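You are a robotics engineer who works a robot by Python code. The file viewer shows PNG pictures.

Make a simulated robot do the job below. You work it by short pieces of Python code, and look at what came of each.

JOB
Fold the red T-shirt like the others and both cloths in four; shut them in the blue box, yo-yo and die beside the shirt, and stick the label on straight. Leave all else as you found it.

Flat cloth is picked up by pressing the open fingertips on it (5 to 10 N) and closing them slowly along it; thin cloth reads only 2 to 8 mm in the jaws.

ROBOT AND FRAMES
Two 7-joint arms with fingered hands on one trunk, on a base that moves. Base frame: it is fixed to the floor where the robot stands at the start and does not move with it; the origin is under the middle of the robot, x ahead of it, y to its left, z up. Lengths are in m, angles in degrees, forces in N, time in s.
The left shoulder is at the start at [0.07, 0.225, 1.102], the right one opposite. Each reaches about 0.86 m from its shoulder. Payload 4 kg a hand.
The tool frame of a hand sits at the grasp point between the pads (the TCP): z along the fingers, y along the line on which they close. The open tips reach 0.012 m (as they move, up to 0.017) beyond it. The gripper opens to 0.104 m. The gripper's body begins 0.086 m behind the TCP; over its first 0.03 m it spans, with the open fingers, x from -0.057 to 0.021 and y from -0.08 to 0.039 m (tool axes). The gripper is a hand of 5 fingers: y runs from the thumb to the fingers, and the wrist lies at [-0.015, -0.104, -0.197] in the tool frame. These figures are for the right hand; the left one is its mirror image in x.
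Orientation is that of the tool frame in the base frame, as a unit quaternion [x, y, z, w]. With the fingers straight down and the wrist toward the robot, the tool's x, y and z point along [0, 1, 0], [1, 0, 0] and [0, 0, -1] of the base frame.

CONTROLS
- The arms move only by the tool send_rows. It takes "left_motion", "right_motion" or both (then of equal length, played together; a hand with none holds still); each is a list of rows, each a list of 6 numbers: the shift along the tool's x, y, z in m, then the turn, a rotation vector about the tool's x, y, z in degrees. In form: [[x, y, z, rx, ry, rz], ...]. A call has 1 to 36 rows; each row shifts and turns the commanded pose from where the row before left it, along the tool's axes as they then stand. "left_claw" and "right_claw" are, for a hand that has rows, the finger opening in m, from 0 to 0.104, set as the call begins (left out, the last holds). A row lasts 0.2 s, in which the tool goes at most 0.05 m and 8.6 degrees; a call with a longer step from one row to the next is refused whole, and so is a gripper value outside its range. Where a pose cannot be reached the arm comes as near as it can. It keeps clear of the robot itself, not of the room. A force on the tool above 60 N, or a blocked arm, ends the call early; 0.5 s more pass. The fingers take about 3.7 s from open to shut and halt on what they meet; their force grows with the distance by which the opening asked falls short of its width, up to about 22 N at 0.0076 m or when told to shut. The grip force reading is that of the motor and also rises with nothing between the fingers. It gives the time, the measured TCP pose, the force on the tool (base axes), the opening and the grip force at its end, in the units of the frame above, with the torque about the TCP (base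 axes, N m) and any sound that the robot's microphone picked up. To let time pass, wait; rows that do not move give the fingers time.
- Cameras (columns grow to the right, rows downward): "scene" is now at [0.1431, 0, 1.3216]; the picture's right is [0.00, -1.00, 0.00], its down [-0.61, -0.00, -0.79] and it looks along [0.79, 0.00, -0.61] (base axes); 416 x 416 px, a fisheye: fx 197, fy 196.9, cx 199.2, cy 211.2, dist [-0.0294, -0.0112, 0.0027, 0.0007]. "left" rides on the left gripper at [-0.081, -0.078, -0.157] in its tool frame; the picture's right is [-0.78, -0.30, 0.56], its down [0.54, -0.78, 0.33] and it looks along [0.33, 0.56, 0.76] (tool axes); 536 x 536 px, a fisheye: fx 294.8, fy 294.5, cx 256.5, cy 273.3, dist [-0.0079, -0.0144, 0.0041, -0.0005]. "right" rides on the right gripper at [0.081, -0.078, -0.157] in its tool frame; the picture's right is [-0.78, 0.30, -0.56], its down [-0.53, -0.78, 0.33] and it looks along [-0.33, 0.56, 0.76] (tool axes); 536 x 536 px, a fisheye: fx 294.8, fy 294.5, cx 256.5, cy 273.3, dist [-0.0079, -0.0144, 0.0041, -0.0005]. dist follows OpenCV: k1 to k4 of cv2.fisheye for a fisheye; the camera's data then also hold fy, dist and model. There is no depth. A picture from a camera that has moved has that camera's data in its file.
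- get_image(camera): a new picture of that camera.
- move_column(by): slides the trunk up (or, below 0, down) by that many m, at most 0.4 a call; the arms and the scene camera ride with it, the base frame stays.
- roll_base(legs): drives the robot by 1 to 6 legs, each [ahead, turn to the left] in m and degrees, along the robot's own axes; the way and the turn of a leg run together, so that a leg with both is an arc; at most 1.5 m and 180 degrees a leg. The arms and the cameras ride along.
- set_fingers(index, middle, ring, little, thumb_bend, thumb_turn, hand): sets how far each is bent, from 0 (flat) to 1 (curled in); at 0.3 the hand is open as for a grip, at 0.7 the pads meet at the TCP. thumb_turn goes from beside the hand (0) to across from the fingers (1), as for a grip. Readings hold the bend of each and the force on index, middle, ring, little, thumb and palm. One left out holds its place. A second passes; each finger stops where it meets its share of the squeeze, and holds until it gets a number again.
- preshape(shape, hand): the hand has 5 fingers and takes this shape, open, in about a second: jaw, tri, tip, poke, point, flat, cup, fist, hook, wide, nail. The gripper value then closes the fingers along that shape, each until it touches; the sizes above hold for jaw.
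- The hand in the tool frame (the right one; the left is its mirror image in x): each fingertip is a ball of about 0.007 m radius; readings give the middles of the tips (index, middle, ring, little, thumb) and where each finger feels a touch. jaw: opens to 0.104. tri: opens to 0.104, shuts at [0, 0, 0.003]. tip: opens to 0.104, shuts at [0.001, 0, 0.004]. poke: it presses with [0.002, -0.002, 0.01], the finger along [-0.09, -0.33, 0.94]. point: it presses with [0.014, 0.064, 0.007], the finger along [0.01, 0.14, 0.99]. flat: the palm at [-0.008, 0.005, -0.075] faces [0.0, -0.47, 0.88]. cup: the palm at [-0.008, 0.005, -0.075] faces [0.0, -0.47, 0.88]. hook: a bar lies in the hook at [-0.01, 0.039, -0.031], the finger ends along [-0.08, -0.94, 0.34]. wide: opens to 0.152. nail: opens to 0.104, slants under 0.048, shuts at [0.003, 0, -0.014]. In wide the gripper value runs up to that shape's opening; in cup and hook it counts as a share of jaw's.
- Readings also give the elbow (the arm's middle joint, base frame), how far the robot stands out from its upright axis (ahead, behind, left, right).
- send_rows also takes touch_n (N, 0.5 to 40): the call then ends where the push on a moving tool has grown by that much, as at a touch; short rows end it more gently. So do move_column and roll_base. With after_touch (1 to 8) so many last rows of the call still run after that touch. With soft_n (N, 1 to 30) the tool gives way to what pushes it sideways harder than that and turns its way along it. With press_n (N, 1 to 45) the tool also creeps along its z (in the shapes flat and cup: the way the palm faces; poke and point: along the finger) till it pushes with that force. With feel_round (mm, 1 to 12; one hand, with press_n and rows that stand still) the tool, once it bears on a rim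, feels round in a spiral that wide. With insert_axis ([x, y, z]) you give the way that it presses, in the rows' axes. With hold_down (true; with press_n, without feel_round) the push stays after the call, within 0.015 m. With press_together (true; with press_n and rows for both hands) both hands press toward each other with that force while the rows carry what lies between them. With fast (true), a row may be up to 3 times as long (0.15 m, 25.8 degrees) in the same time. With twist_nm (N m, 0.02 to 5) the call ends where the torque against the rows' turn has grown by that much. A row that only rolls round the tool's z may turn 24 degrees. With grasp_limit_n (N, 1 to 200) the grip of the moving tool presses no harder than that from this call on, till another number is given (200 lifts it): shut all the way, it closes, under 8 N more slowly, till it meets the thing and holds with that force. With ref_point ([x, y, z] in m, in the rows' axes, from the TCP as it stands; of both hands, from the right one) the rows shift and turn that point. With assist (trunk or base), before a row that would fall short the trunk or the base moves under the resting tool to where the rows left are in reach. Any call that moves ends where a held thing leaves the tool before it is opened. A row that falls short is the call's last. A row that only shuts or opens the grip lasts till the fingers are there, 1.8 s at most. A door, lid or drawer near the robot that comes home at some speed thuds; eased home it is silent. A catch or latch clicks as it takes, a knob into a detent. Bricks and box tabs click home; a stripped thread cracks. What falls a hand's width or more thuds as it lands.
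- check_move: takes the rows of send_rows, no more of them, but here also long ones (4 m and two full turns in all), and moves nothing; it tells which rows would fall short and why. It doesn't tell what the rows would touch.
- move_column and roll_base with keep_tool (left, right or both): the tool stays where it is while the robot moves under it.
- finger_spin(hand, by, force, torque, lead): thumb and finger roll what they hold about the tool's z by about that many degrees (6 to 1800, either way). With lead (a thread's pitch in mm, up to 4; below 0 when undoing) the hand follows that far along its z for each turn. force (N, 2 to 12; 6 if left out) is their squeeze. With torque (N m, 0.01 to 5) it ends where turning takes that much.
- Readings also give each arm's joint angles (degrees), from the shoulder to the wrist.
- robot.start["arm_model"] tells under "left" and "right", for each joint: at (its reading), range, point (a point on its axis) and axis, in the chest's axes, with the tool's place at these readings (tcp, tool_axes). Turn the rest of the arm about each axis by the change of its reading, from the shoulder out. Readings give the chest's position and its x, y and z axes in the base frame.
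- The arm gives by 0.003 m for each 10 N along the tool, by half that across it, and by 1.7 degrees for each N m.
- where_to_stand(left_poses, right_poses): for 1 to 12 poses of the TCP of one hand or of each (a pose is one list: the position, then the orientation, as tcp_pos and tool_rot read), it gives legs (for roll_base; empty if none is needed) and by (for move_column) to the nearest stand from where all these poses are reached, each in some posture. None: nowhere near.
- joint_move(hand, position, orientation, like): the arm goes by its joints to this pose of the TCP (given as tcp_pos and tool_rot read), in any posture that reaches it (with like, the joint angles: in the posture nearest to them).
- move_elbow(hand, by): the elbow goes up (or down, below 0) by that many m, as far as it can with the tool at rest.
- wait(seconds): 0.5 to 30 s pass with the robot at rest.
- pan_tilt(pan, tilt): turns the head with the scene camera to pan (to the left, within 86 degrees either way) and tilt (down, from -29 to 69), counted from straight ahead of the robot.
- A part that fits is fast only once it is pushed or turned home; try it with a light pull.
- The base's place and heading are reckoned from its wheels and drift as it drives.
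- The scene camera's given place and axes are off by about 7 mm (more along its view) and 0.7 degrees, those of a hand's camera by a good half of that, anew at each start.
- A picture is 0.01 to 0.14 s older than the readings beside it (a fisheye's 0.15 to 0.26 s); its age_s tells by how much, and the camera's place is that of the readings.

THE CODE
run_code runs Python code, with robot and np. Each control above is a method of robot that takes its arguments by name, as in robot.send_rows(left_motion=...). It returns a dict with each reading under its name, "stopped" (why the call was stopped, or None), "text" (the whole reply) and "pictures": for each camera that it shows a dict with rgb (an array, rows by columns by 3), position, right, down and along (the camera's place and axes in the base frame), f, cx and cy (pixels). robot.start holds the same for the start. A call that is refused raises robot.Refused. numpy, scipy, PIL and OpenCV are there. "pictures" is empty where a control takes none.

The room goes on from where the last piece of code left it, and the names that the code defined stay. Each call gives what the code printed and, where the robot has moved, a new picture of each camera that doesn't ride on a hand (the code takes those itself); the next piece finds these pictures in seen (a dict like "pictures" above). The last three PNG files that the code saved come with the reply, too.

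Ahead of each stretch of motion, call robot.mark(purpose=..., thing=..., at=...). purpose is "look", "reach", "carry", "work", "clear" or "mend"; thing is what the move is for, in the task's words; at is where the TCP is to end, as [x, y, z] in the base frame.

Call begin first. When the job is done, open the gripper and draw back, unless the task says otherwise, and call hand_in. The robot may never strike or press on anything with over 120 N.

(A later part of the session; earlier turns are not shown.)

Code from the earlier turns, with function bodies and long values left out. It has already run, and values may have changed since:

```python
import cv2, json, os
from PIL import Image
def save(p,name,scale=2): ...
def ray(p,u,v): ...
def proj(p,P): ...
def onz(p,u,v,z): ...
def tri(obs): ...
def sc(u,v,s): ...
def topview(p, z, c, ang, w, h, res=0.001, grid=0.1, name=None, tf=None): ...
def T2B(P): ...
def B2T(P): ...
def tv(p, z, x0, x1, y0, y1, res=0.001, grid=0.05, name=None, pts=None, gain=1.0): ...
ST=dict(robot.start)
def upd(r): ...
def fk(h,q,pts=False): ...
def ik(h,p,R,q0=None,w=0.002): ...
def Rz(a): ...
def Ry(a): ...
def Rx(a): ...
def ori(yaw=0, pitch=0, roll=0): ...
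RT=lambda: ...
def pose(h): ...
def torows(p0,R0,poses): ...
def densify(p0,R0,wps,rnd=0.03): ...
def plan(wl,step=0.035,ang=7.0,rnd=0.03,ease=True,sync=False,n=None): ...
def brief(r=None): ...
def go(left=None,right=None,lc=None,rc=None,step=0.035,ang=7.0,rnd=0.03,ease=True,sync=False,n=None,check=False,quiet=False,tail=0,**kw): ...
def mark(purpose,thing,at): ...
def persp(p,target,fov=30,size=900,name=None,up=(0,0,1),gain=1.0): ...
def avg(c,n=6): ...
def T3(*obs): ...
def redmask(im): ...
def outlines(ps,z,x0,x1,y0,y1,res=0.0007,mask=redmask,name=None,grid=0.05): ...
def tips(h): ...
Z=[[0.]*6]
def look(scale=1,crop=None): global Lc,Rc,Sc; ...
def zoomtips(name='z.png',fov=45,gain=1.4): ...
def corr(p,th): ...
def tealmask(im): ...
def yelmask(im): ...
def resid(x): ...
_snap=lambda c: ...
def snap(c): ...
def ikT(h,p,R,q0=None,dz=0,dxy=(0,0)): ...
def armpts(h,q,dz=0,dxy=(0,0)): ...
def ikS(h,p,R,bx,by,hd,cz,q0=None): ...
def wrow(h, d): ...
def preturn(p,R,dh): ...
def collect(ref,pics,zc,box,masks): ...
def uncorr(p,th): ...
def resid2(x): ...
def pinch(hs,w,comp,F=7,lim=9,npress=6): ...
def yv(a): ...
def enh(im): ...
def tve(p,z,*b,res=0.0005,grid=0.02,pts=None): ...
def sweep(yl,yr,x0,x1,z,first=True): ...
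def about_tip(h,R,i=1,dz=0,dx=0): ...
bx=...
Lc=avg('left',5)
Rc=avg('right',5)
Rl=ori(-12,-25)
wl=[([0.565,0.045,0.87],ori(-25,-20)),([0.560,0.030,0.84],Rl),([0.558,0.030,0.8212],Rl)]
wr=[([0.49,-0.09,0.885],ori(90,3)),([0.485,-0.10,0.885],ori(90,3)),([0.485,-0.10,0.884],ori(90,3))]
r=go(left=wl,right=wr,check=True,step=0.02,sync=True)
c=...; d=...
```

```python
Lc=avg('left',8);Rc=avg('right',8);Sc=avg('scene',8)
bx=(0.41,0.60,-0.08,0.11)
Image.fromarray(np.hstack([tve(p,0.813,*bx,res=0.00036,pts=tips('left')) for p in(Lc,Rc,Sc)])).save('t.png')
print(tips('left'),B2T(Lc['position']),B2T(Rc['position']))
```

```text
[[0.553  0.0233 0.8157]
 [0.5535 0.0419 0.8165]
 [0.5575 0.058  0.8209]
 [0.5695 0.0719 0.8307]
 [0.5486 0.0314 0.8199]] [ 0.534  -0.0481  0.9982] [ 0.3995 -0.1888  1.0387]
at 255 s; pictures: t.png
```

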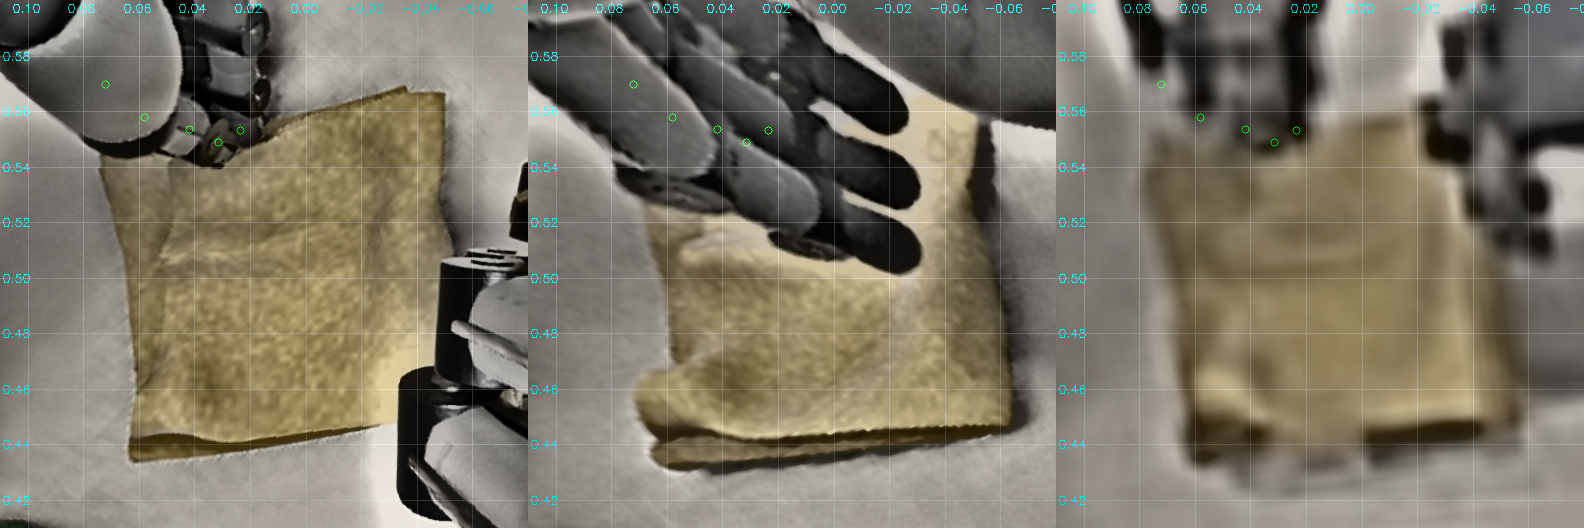

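```python
look()
```

```text
at 257 s; pictures: h.png
```

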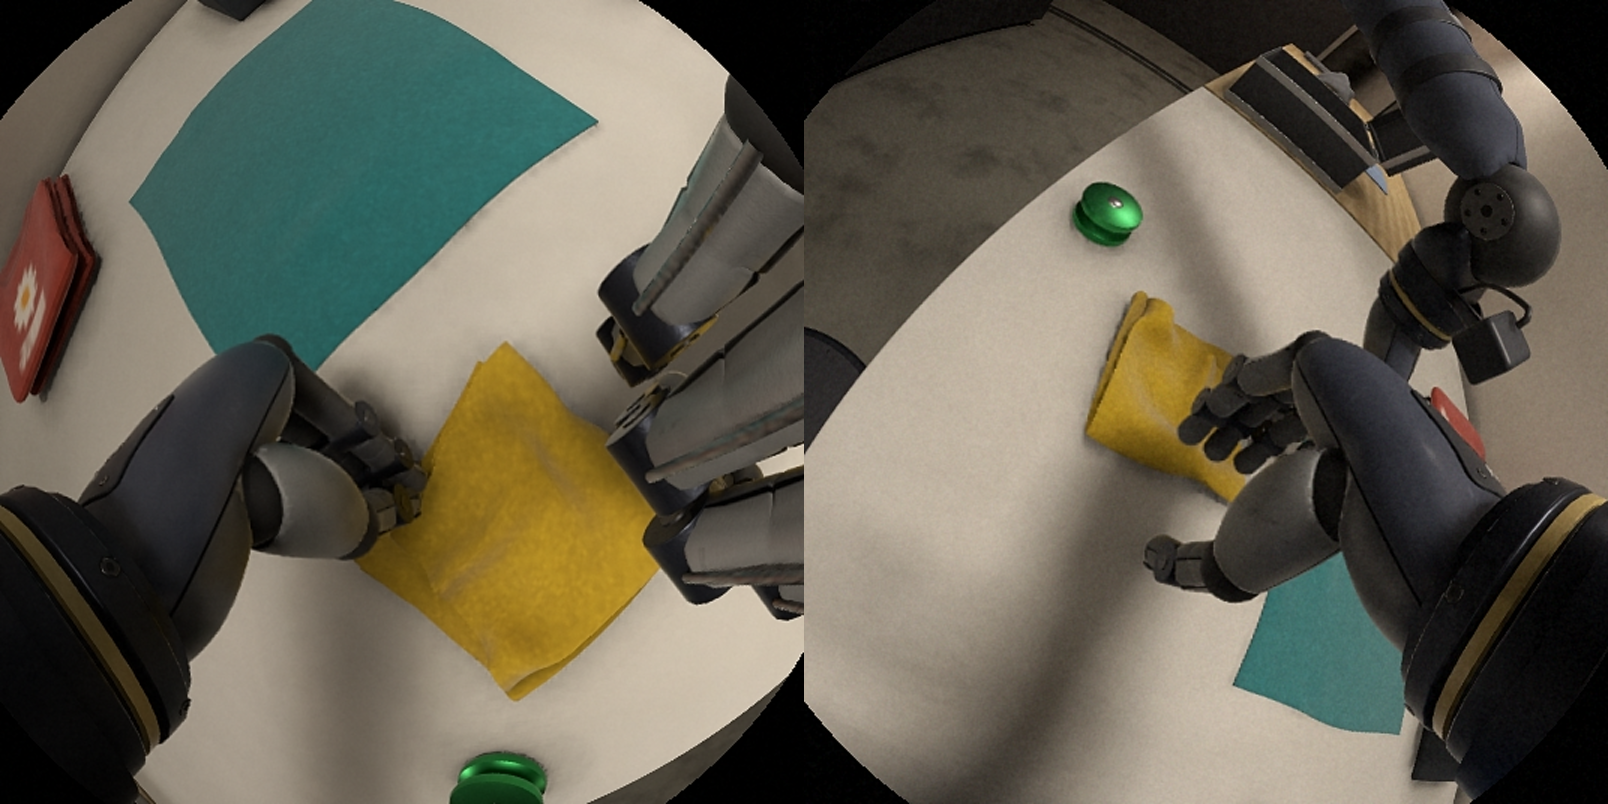

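```python
brief()
La=avg('left',4); Sa=avg('scene',4); Ra=avg('right',4)
a=tve(La,0.81,0.40,0.64,-0.10,0.14,res=0.0004); b=tve(Sa,0.81,0.40,0.64,-0.10,0.14,res=0.0004); c=tve(Ra,0.81,0.40,0.64,-0.10,0.14,res=0.0004)
Image.fromarray(np.hstack([a,b,c])).save('a.png')
Image.fromarray(cv2.resize(Sa['rgb'],None,fx=2.5,fy=2.5,interpolation=cv2.INTER_CUBIC)).save('s.png')
print(tips('left'))
```

```text
l [0.5531 0.0305 0.821 ] z [-0.42  0.08 -0.91] y [ 0.89 -0.19 -0.42] F [1.5 0.6 1.2] w 0.0 gf 7.9 ff [0.0, 0.1, 0.0, 0.0, 0.0, 0.0] q [ 54  30 -83  80  54 -64  38]
r [ 0.4853 -0.0999  0.884 ] z [ 0.    0.05 -1.  ] y [0.   1.   0.05] F [-0.2  0.8  0. ] w 0.0452 gf 0.0 ff [0.0, 0.1, 0.1, 0.0, 0.0, 0.0] q [ 48  31 -78  98  70 -48 -26]
t 245.5 chest [ 0.0565 -0.1519  1.3094] hd 5.4
[[0.553  0.0233 0.8157]
 [0.5535 0.0419 0.8165]
 [0.5575 0.058  0.8209]
 [0.5695 0.0719 0.8307]
 [0.5486 0.0314 0.8199]]
at 262 s; pictures: a.png, s.png
```

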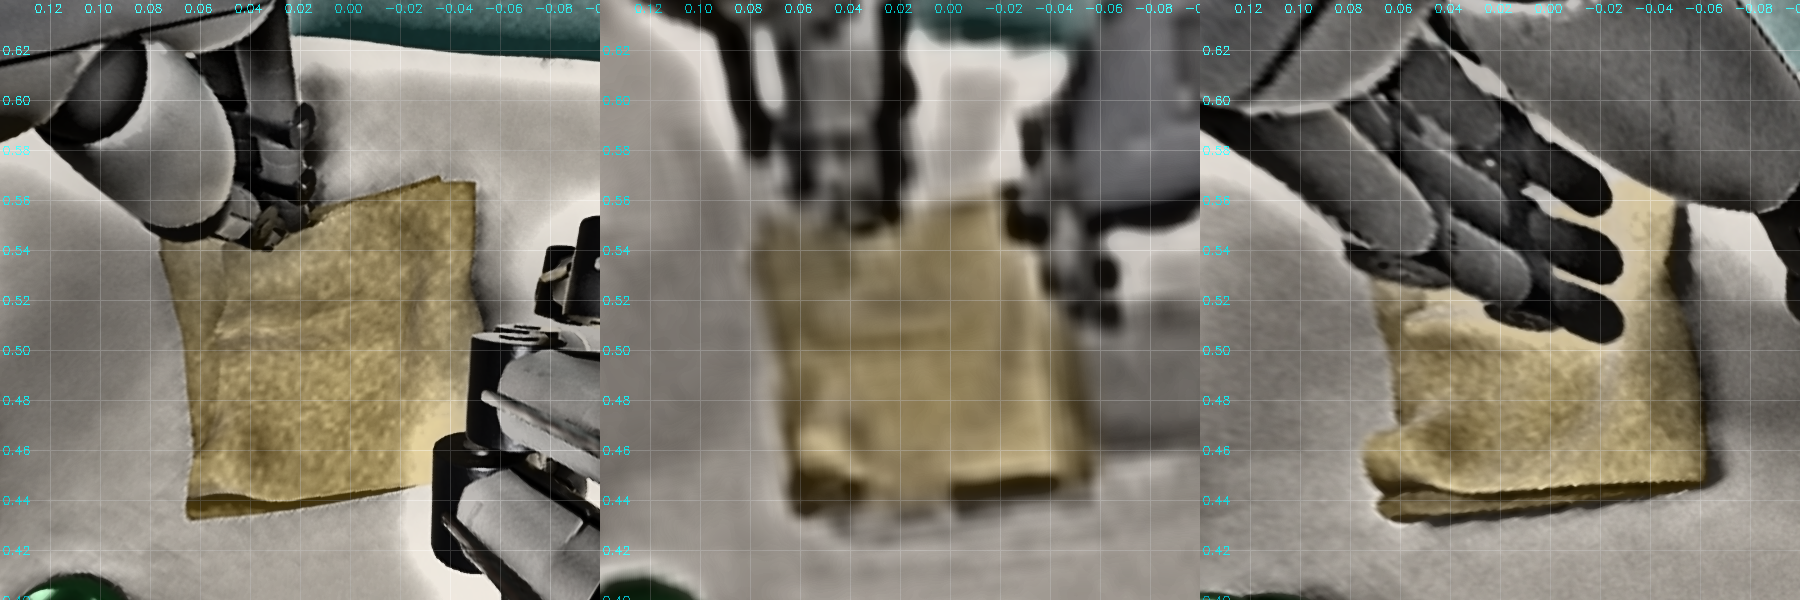

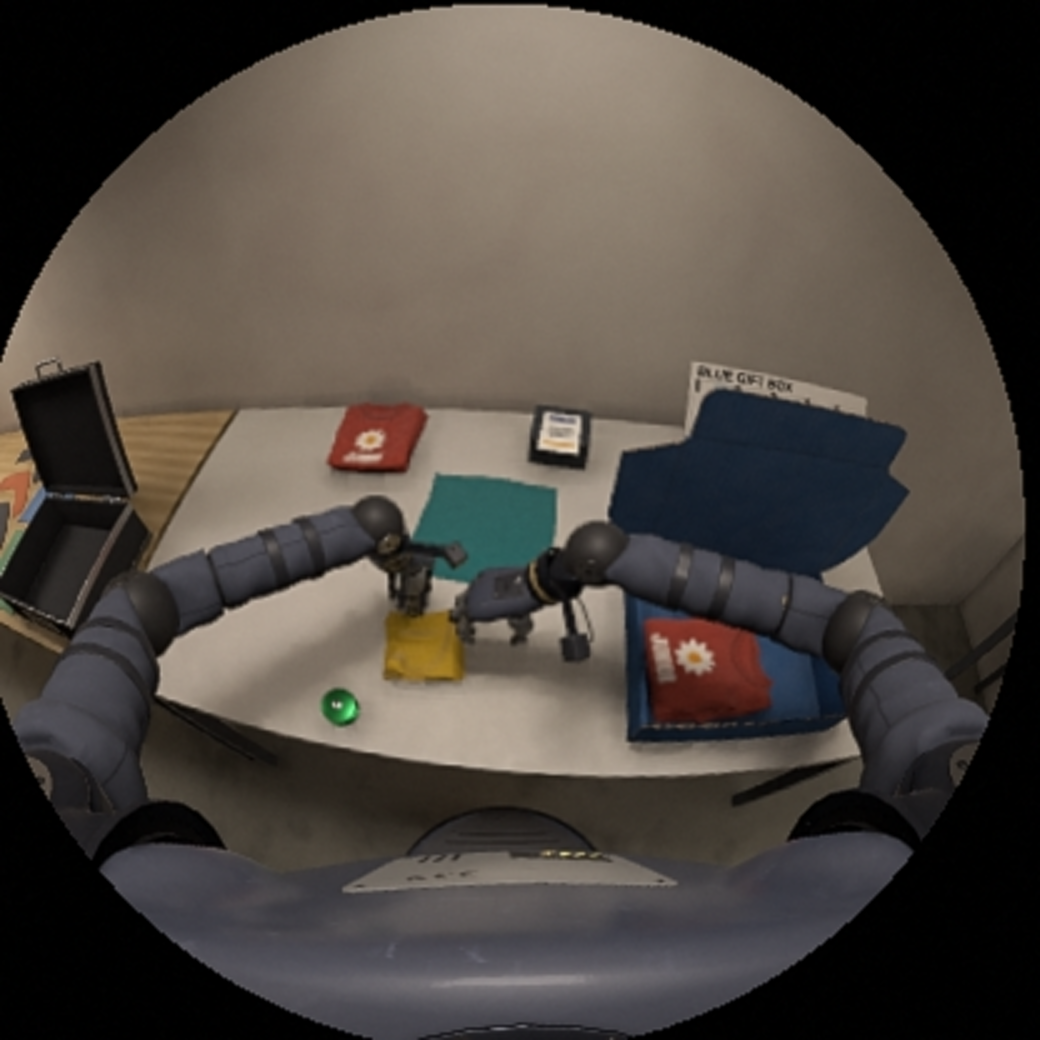

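```python
print(ST['left_fingertips'])
pl,Rl=pose('left'); pr,Rr=pose('right')
mark('work','yellow cloth: smooth the top layer',[0.528,0.04,0.82])
r=go(left=[(pl+[0.002,0,0.014],None),([0.535,0.016,0.835],None),([0.533,0.016,0.823],None)],
     right=[([0.507,-0.075,0.85],None),([0.507,-0.075,0.825],None)],step=0.02,rnd=0.01)
look(); zoomtips()
print(tips('left'),tips('right'))
```

```text
[[-0.0071, 0.0035, 0.0042], [0.0112, 0.0001, 0.0049], [0.0278, -0.0012, 0.0006], [0.0438, 0.0026, -0.0121], [-0.0001, -0.0037, 0.003]]
 > left joints allow a turn about the tool's z of: [90.0, -110.0]
 > right joints allow a turn about the tool's z of: [120.0, -110.0]
l [0.5325 0.016  0.8225] z [-0.42  0.08 -0.91] y [ 0.89 -0.19 -0.42] F [1.3 0.7 2.5] w 0.0 gf 2.5 ff [0.0, 0.0, 0.0, 0.1, 0.0, 0.0] q [ 53  31 -83  85  51 -66  42]
r [ 0.5064 -0.0746  0.8242] z [-0.    0.05 -1.  ] y [0.   1.   0.05] F [-0.4  1.2  1.4] w 0.0452 gf 0.1 ff [0.0, 0.1, 0.0, 0.1, 0.0, 0.0] q [ 45  23 -78  82  73 -43 -37]
t 264.0 chest [ 0.0566 -0.1518  1.3094] hd 5.4
[[0.5329 0.0091 0.8163]
 [0.5356 0.0267 0.8173]
 [0.5409 0.0428 0.8203]
 [0.552  0.056  0.8306]
 [0.5279 0.0169 0.8214]] [[ 0.5008 -0.0444  0.8216]
 [ 0.517  -0.0444  0.822 ]
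 [ 0.5337 -0.044   0.8259]
 [ 0.5483 -0.0432  0.8383]
 [ 0.506  -0.1058  0.8198]]
at 265 s; pictures: scene, h.png, z.png
```

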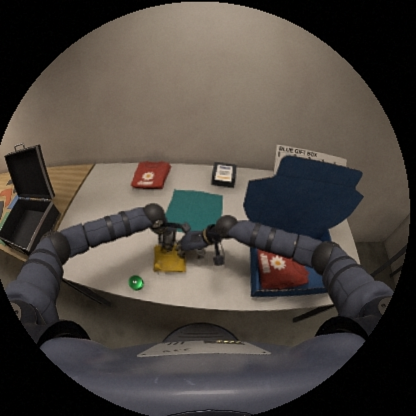

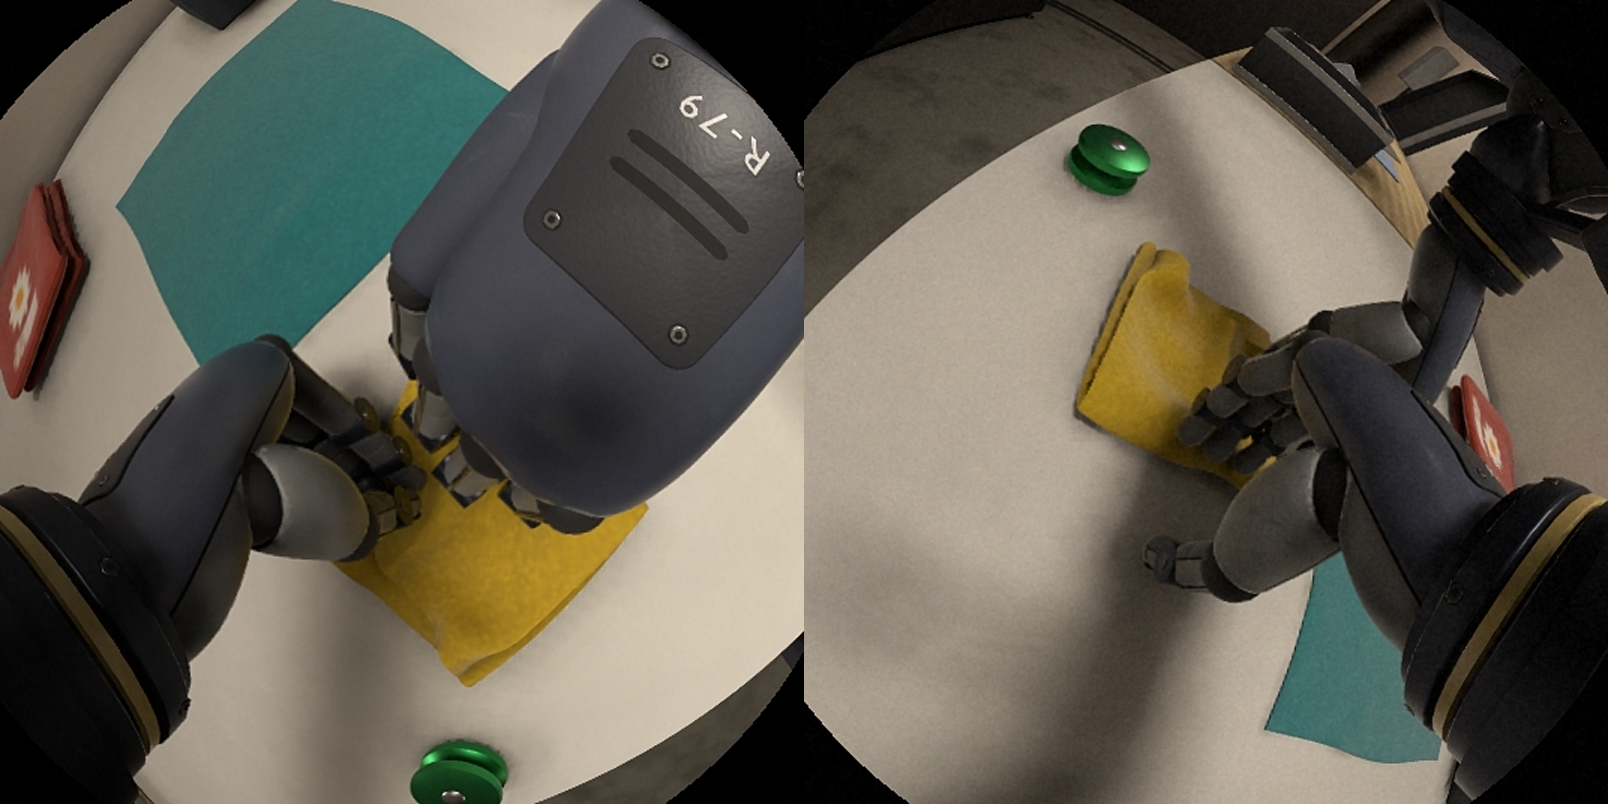

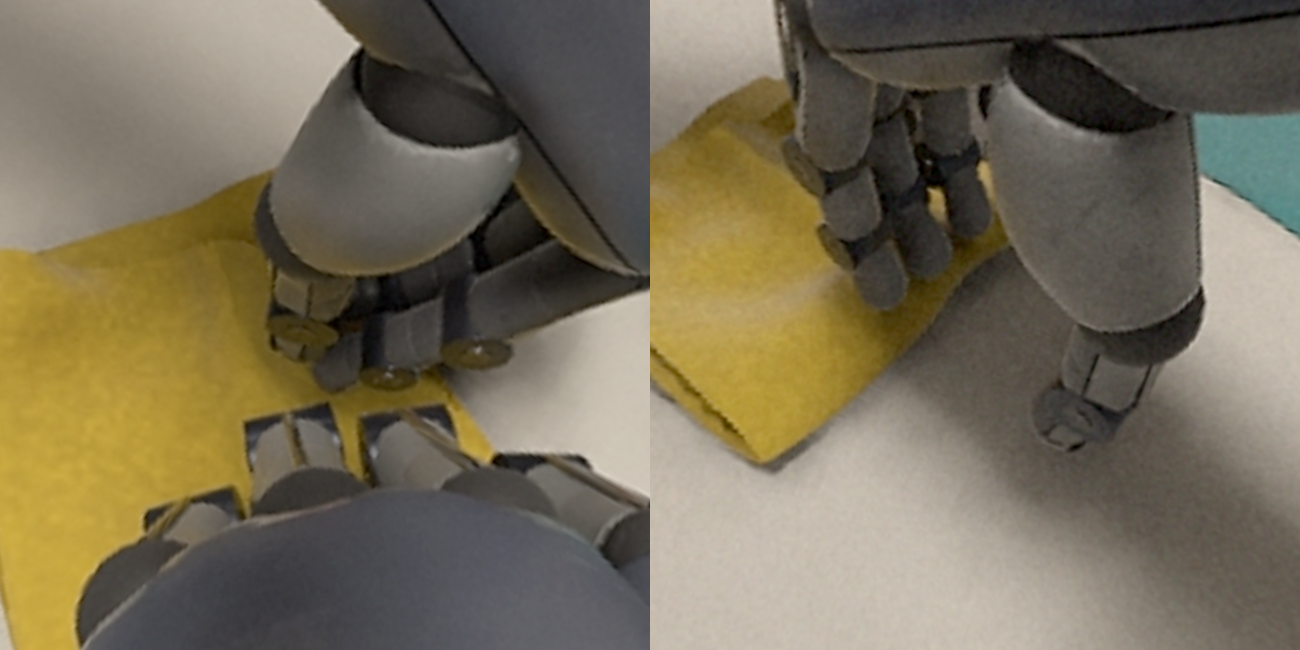

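```python
n=6
r=upd(robot.send_rows(left_motion=Z*5+[wrow('left',np.array([0.006,0.022,0])/n)]*n+Z,right_motion=Z*(6+n),press_n=4)); brief(r)
print(tips('left'),tips('right'))
look(); zoomtips()
Image.fromarray(np.hstack([tve(Lc,0.81,0.40,0.64,-0.10,0.14,res=0.0004),tve(Sc,0.81,0.40,0.64,-0.10,0.14,res=0.0004),tve(Rc,0.81,0.40,0.64,-0.10,0.14,res=0.0004)])).save('a.png')
```

```text
> left joints allow a turn about the tool's z of: [90.0, -120.0]
 > right joints allow a turn about the tool's z of: [120.0, -120.0]
l [0.5363 0.0377 0.8181] z [-0.42  0.08 -0.91] y [ 0.89 -0.19 -0.42] F [ 1.3 -0.5  1.8] w 0.0 gf 8.4 ff [0.0, 0.0, 0.0, 0.1, 0.1, 0.1] q [ 53  33 -83  84  52 -64  39]
r [ 0.5068 -0.0745  0.816 ] z [ 0.    0.05 -1.  ] y [0.   1.   0.05] F [-1.6  0.9  1.3] w 0.0455 gf 0.1 ff [0.1, 0.1, 0.0, 0.1, 0.0, 0.0] q [ 45  22 -78  81  73 -42 -38]
t 269.8 chest [ 0.0565 -0.152   1.3094] hd 5.4
[[0.536  0.0299 0.8121]
 [0.537  0.0488 0.8137]
 [0.54   0.0652 0.8182]
 [0.5523 0.0778 0.8276]
 [0.5318 0.0386 0.8169]] [[ 0.5013 -0.0443  0.8134]
 [ 0.5175 -0.0442  0.8138]
 [ 0.5335 -0.0444  0.818 ]
 [ 0.5488 -0.0432  0.8303]
 [ 0.5063 -0.1057  0.8115]]
at 271 s; pictures: scene, h.png, z.png, a.png
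```

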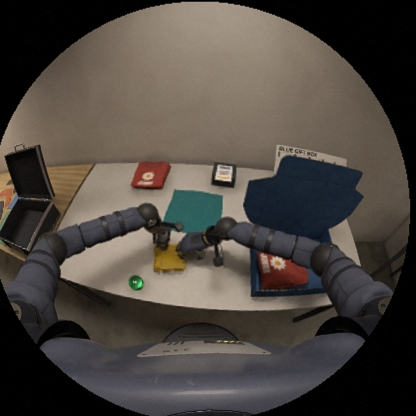

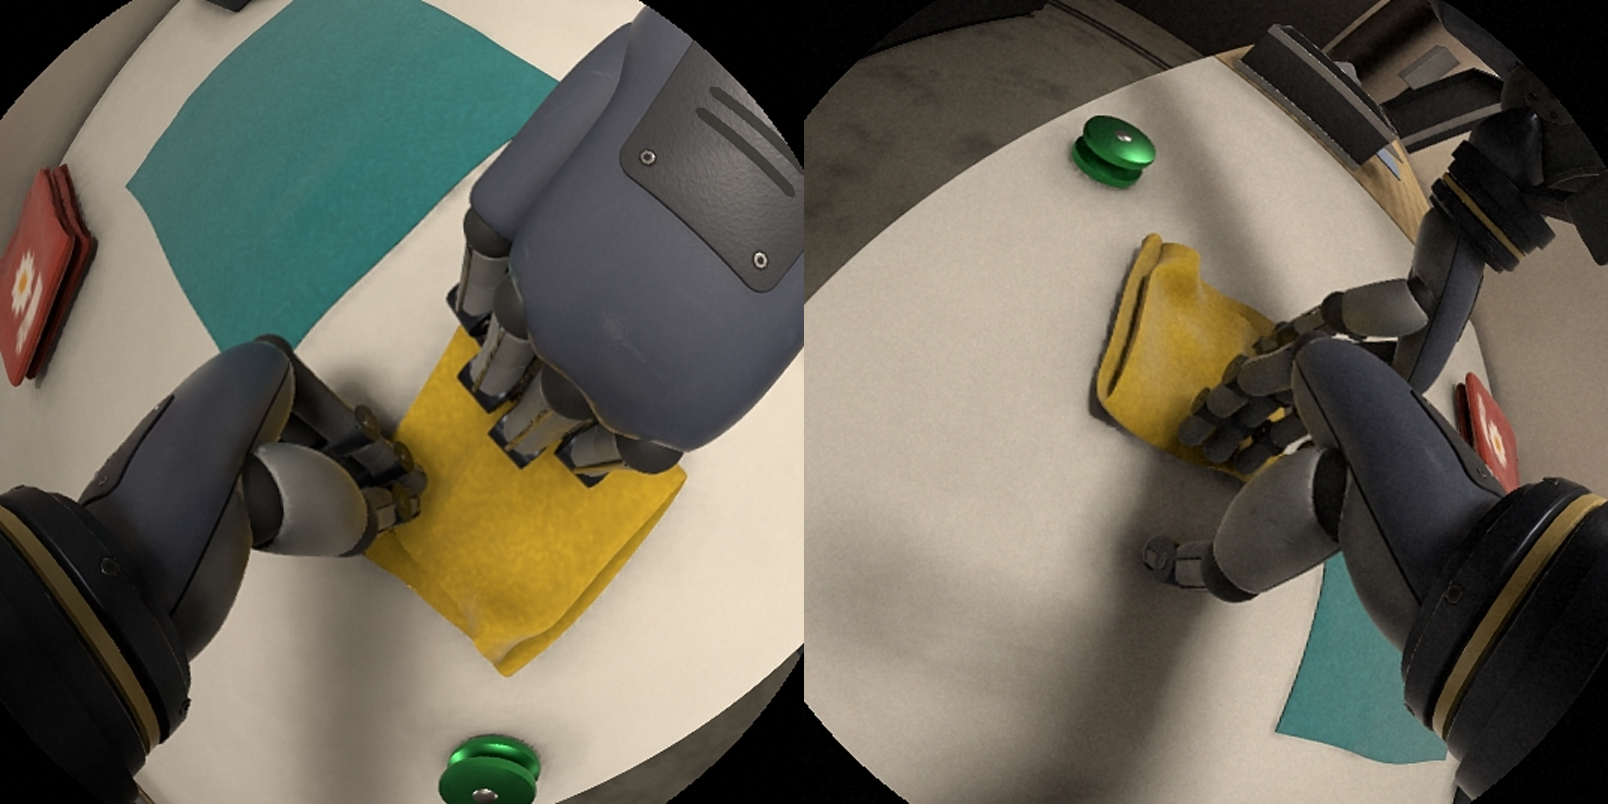

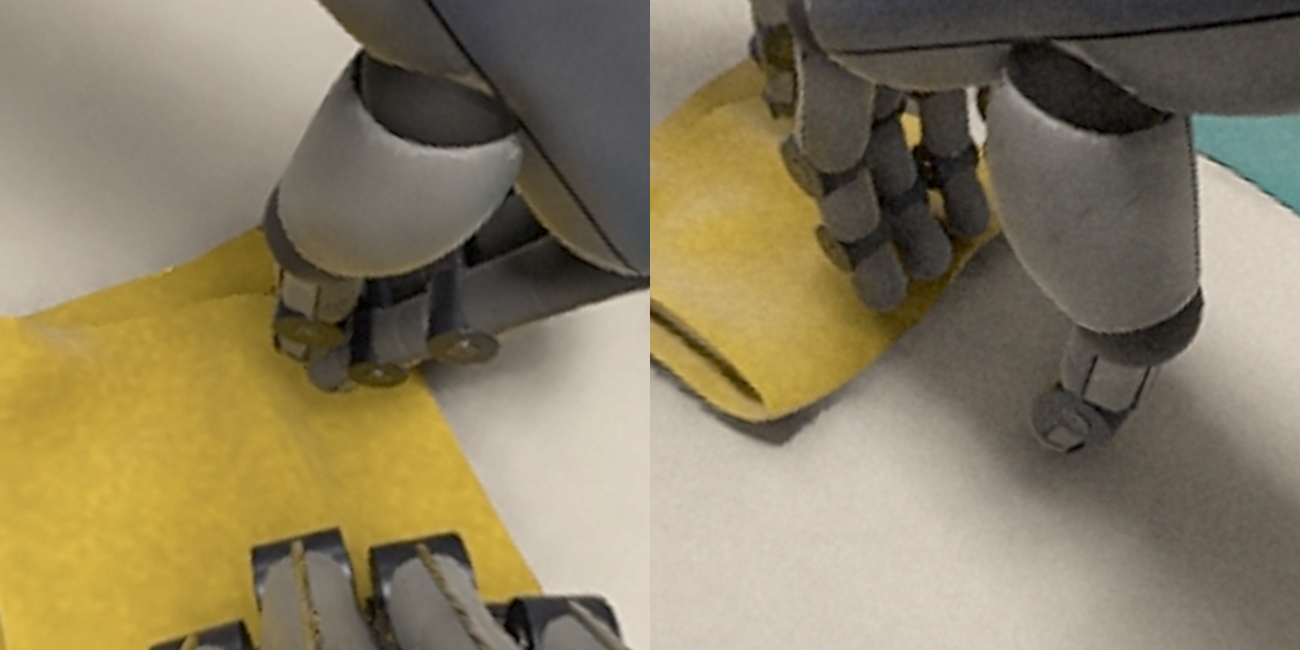

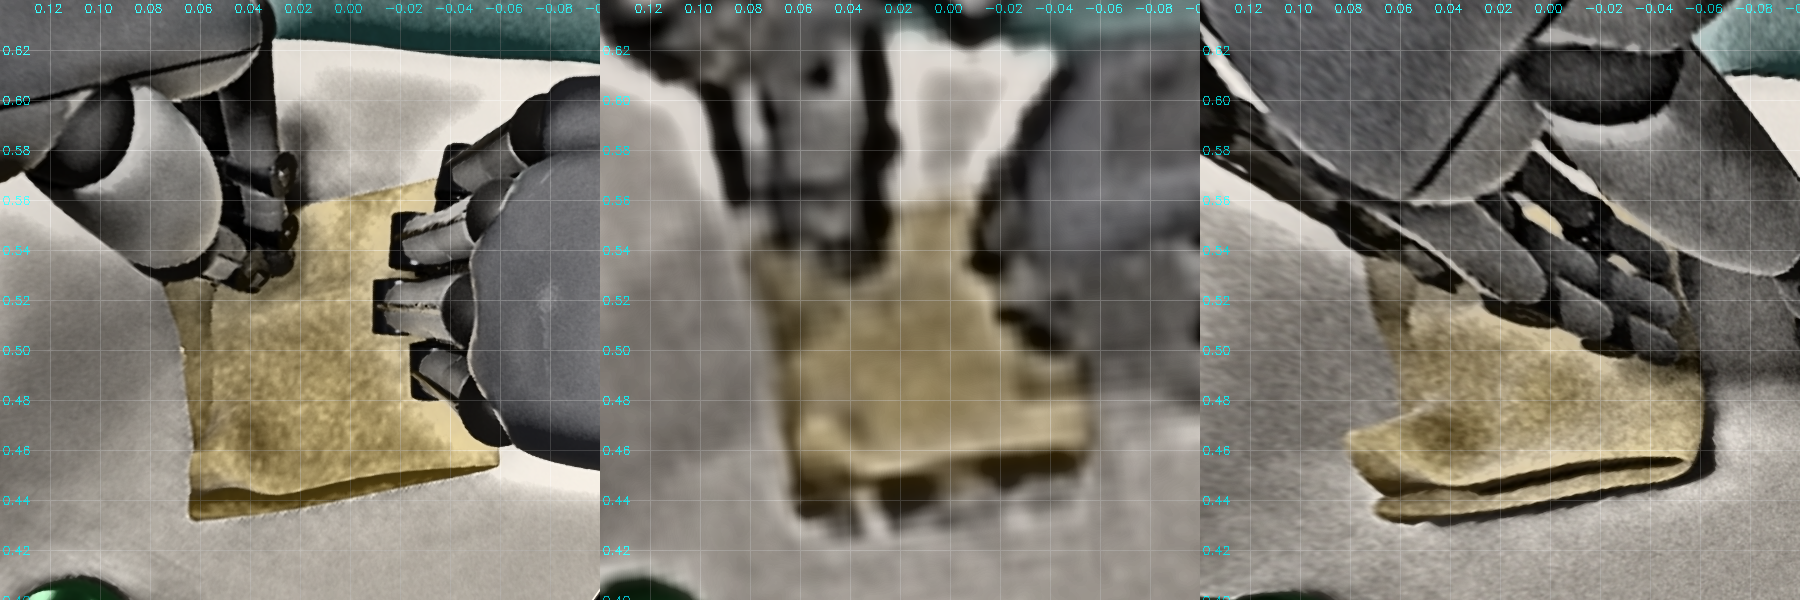

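```python
for yaw in (90,45,0):
    for p,pt in (([0.48,-0.40,0.98],10),([0.48,-0.46,0.85],15),([0.48,-0.54,0.85],15)) if yaw>0 else (([0.55,-0.49,0.98],20),([0.50,-0.49,0.92],15),([0.435,-0.49,0.85],5),([0.435,-0.39,0.85],5)):
        print(yaw,p,pt,ikT('right',p,ori(yaw,pt)), ikS('right',p,ori(yaw,pt),0.0565,-0.152,5.4,1.3094))
print([ (j['range']) for j in robot.start['arm_model']['right']['joints']] if 'joints' in robot.start['arm_model']['right'] else robot.start['arm_model']['right'])
Sa=avg('scene',4)
tv(Sa,0.83,0.30,0.70,-0.75,-0.25,0.0006,name='a.png',gain=1.5)
```

```text
90 [0.48, -0.4, 0.98] 10 (array([  8,  66, -18, 106, 109, -69, -72]), np.float64(0.0), np.float64(0.0)) [  8  66 -18 106 109 -69 -72] e=0.000 a=0 elbow [ 0.21 -0.66  1.18] wrist [ 0.49 -0.54  1.16]
90 [0.48, -0.46, 0.85] 15 (array([  3,  53, -15,  80, 109, -76, -99]), np.float64(0.0), np.float64(0.0)) [  2  53 -15  80 109 -76 -99] e=0.000 a=0 elbow [ 0.2  -0.63  1.11] wrist [ 0.49 -0.61  1.01]
90 [0.48, -0.54, 0.85] 15 (array([   6,   56,  -15,   66,  113,  -84, -110]), np.float64(0.0), np.float64(0.0)) [   6   56  -15   66  113  -84 -110] e=0.000 a=0 elbow [ 0.21 -0.64  1.13] wrist [ 0.49 -0.69  1.01]
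45 [0.48, -0.4, 0.98] 10 (array([ 15,  90, -48, 127,  63, -17,   7]), np.float64(0.0), np.float64(0.0)) [ 15  90 -48 127  63 -17   7] e=0.000 a=0 elbow [ 0.19 -0.7   1.3 ] wrist [ 0.39 -0.51  1.16]
45 [0.48, -0.46, 0.85] 15 (array([  7,  80, -58, 102,  10,  10,  45]), np.float64(0.0), np.float64(0.0)) [  7  80 -58 102  11  10  45] e=0.000 a=0 elbow [ 0.2  -0.69  1.24] wrist [ 0.38 -0.58  1.01]
45 [0.48, -0.54, 0.85] 15 (array([  6,  84, -58,  91,  10,  24,  48]), np.float64(0.0), np.float64(0.0)) [  6  84 -58  91  10  24  48] e=0.000 a=0 elbow [ 0.19 -0.69  1.26] wrist [ 0.38 -0.66  1.01]
0 [0.55, -0.49, 0.98] 20 (array([-18,  28,  19, 126,  26, -56,   9]), np.float64(0.0), np.float64(0.0)) [-18  28  19 126  26 -56   9] e=0.000 a=0 elbow [ 0.09 -0.53  1.03] wrist [ 0.38 -0.5   1.13]
0 [0.5, -0.49, 0.92] 15 (array([  3,  86, -53, 125, -17, -43, 104]), np.float64(0.0), np.float64(0.0)) [  3  86 -53 125 -17 -43 104] e=0.000 a=0 elbow [ 0.19 -0.69  1.27] wrist [ 0.35 -0.51  1.08]
0 [0.435, -0.49, 0.85] 5 (array([ -2,  83, -57, 122, -16, -42, 103]), np.float64(0.0), np.float64(0.0)) [ -2  83 -57 122 -16 -42 103] e=0.000 a=0 elbow [ 0.19 -0.69  1.25] wrist [ 0.31 -0.51  1.04]
0 [0.435, -0.39, 0.85] 5 (array([ -3,  65, -51, 127, -11, -59,  84]), np.float64(0.0), np.float64(0.0)) [ -3  65 -51 127 -11 -59  84] e=0.000 a=0 elbow [ 0.18 -0.66  1.15] wrist [ 0.31 -0.41  1.04]
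{'at': [67.81, 58.16, -38.76, 139.81, 69.33, -108.04, 65.07], 'range': [[-66.0, 170.0], [-23.0, 147.0], [-147.0, 147.0], [2.0, 144.0], [-164.0, 164.0], [-115.0, 115.0], [-172.0, 172.0]], 'point': [[0.0698, -0.155, 0.0001], [0.0698, -0.225, 0.0001], [0.1182, -0.3091, -0.0196], [0.2468, -0.4987, -0.0552], [0.2785, -0.4191, -0.0014], [0.3068, -0.2374, 0.1016], [0.3399, -0.2374, 0.0577]], 'axis': [[0.0, -1.0, 0.0], [-0.3776, 0.0, -0.926], [0.4886, -0.8495, -0.1992], [-0.3771, -0.4114, 0.8298], [0.1345, 0.8621, 0.4886], [0.7243, -0.4221, 0.5453], [0.6014, -0.0003, -0.799]], 'slides': [False, False, False, False, False, False, False], 'tcp': [0.4112, -0.2224, -0.0957], 'tool_axes': [[0.0007, 1.0, 0.0002], [1.0, -0.0007, -0.0006], [-0.0006, 0.0002, -1.0]]}
at 274 s; pictures: a.png
```

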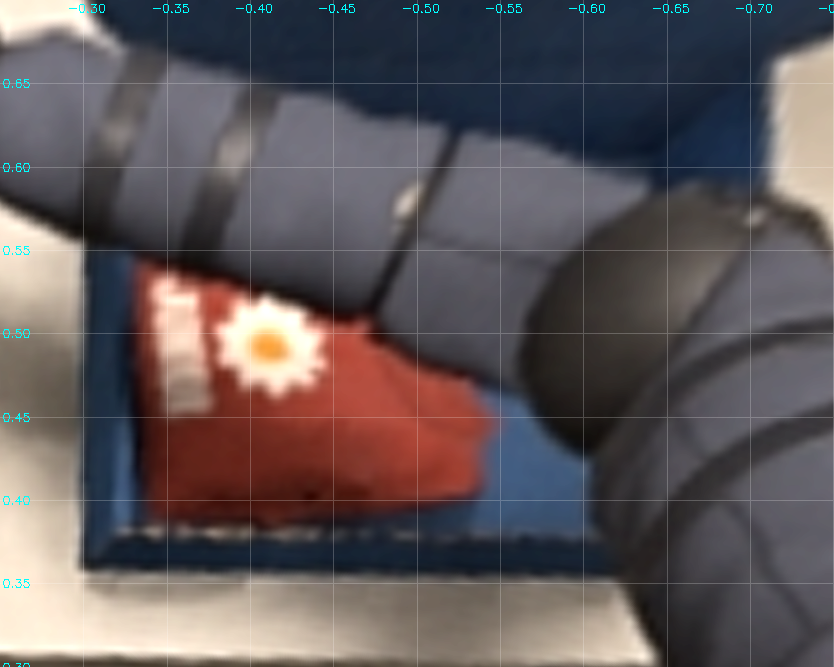

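```python
pl,Rl=pose('left'); pr,Rr=pose('right')
mark('reach','yellow cloth',[0.507,-0.036,0.816])
Rp=ori(96,6)
r=go(left=[(pl+[0,0,0.03],None),([0.60,0.075,0.89],ori(-8,-8)),([0.625,0.07,0.88],ori(-5,3))],
     right=[(pr+[0,0,0.016],None),([0.507,-0.037,0.834],Rp),([0.507,-0.037,0.824],Rp)],lc=0.045,step=0.02,rnd=0.015)
look(); zoomtips()
print(tips('left'),tips('right'))
Image.fromarray(np.hstack([tve(Lc,0.81,0.40,0.64,-0.10,0.14,res=0.0004),tve(Sc,0.81,0.40,0.64,-0.10,0.14,res=0.0004),tve(Rc,0.81,0.40,0.64,-0.10,0.14,res=0.0004)])).save('a.png')
```

```text
> left joints allow a turn about the tool's z of: [30.0, -150.0]
 > right joints allow a turn about the tool's z of: [110.0, -80.0]
l [0.625  0.0695 0.8802] z [ 0.05 -0.   -1.  ] y [ 0.99 -0.09  0.05] F [-1.1 -0.4  1.2] w 0.0452 gf 0.1 ff [0.1, 0.1, 0.0, 0.0, 0.0, 0.0] q [ 50  41 -76  93  27 -51  55]
r [ 0.507  -0.037   0.8242] z [-0.01  0.1  -0.99] y [-0.1   0.99  0.1 ] F [-0.1  0.4 -0.3] w 0.0452 gf 0.0 ff [0.0, 0.1, 0.0, 0.1, 0.0, 0.0] q [ 46  16 -77  75  81 -45 -49]
t 276.2 chest [ 0.0566 -0.1518  1.3092] hd 5.4
[[0.6538 0.0603 0.8783]
 [0.656  0.0772 0.8783]
 [0.6579 0.093  0.8809]
 [0.6602 0.1096 0.895 ]
 [0.5942 0.0726 0.8758]] [[ 0.4983 -0.0075  0.8231]
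 [ 0.5154 -0.0064  0.8241]
 [ 0.5303 -0.0043  0.8275]
 [ 0.5455 -0.0021  0.8398]
 [ 0.5098 -0.0678  0.8182]]
at 276 s; pictures: scene, h.png, z.png, a.png
```

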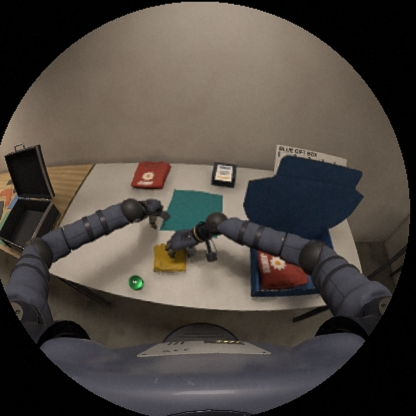

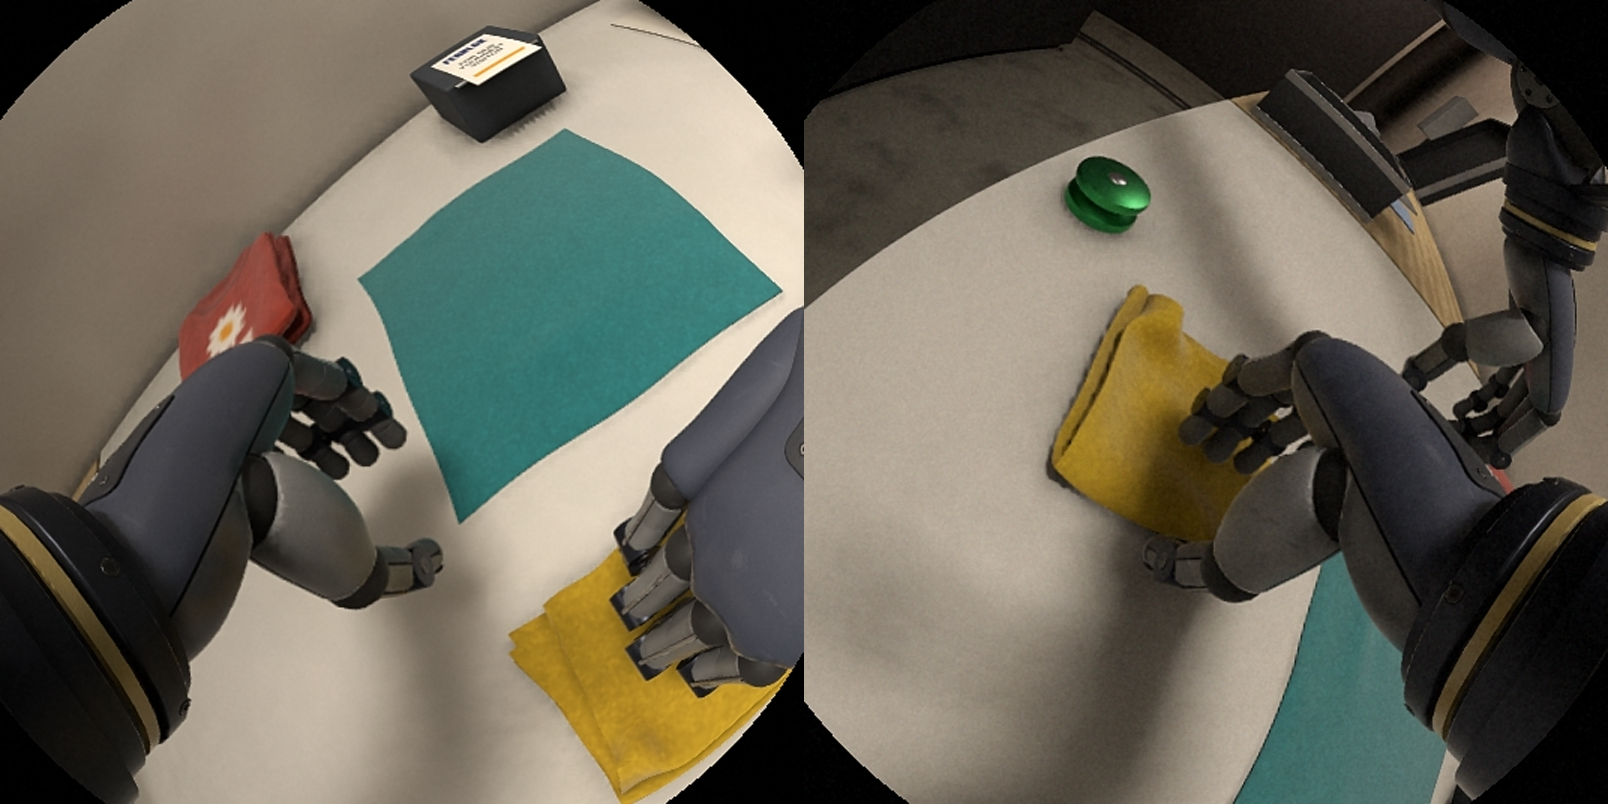

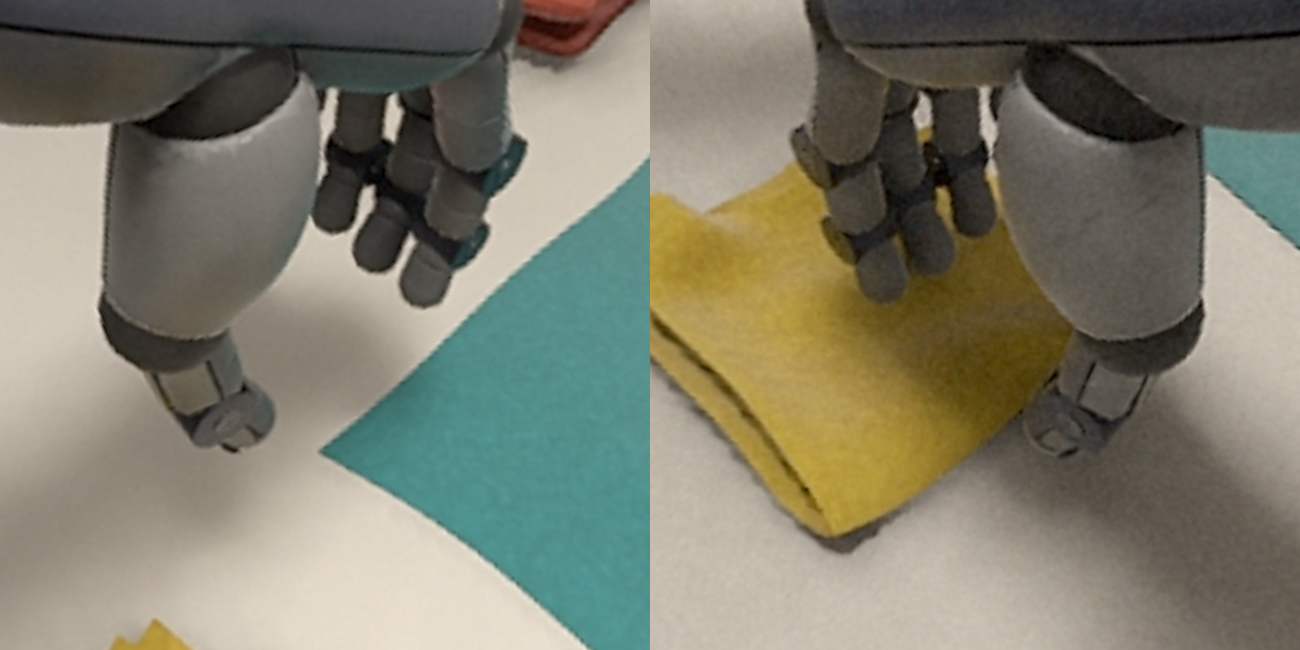

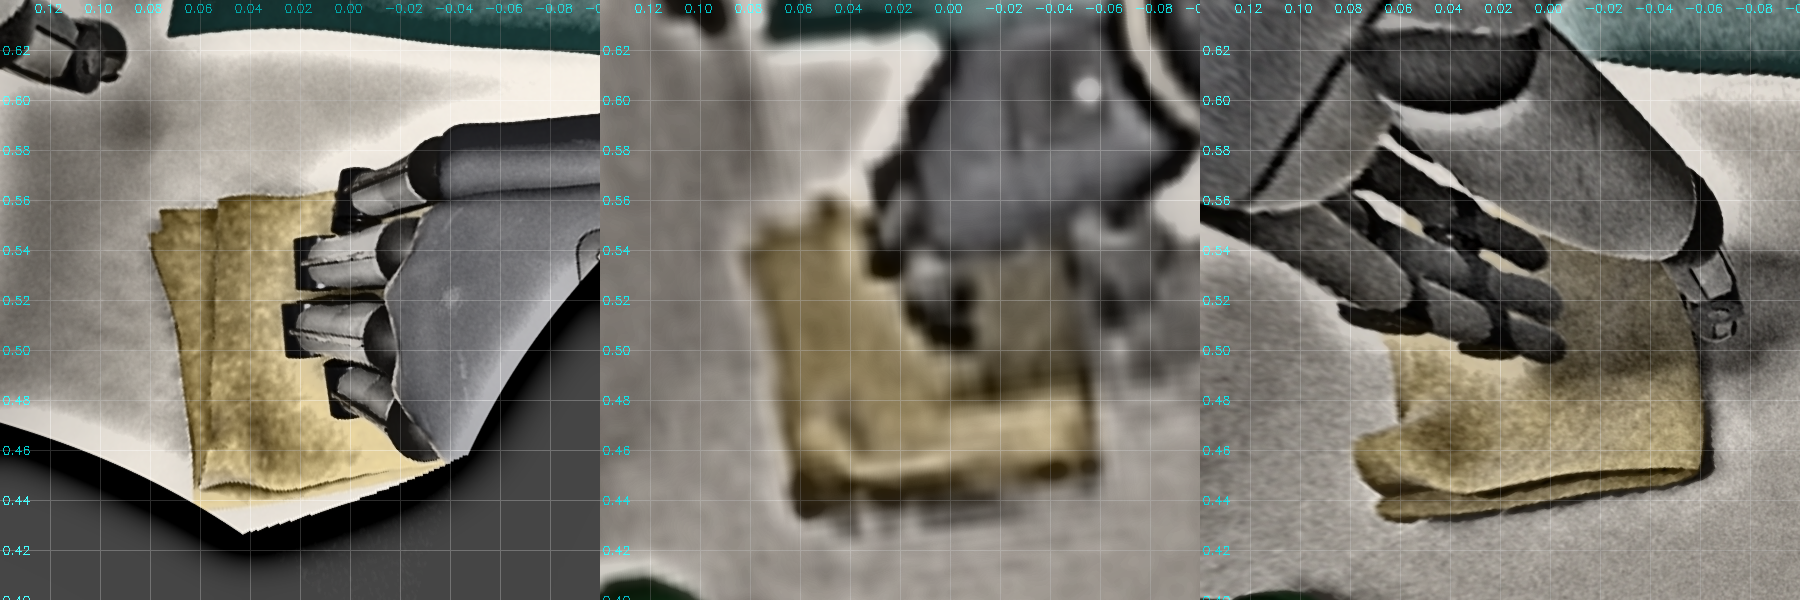

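```python
pinch(['right'],0.045,{'right':0.015*np.array([np.cos(np.radians(96)),np.sin(np.radians(96)),0])},F=7,lim=11,npress=7)
look(); zoomtips()
```

```text
right pressed [ 0.5068 -0.035   0.815 ] [0.2, -1.5, 6.7] [[0.4981, -0.0055, 0.8138], [0.5152, -0.0044, 0.8148], [0.5097, -0.0658, 0.8091]]
 > left_mean force: [0.12, -0.15, 1.71]
 > right_mean force: [1.85, -1.55, 6.19]
 > right joints allow a turn about the tool's z of: [100.0, -60.0]
l [0.6243 0.0692 0.8807] z [ 0.05 -0.   -1.  ] y [ 0.99 -0.09  0.05] F [-0.1 -0.1  1.7] w 0.0452 gf 0.2 ff [0.1, 0.0, 0.1, 0.1, 0.0, 0.1] q [ 50  41 -76  93  27 -51  55]
r [ 0.5051 -0.02    0.8142] z [-0.01  0.1  -0.99] y [-0.1   0.99  0.1 ] F [ 0.2 -1.5  5.2] w 0.0 gf 11.2 ff [0.0, 0.0, 0.0, 0.0, 0.0, 0.1] q [ 45  13 -77  71  80 -44 -50]
t 280.4 chest [ 0.0558 -0.1524  1.3093] hd 5.4
right [[0.006, 0.0027, 0.0038], [-0.0101, 0.0021, 0.0043], [-0.0006, -0.0103, 0.004]]
at 281 s; pictures: scene, h.png, z.png
```

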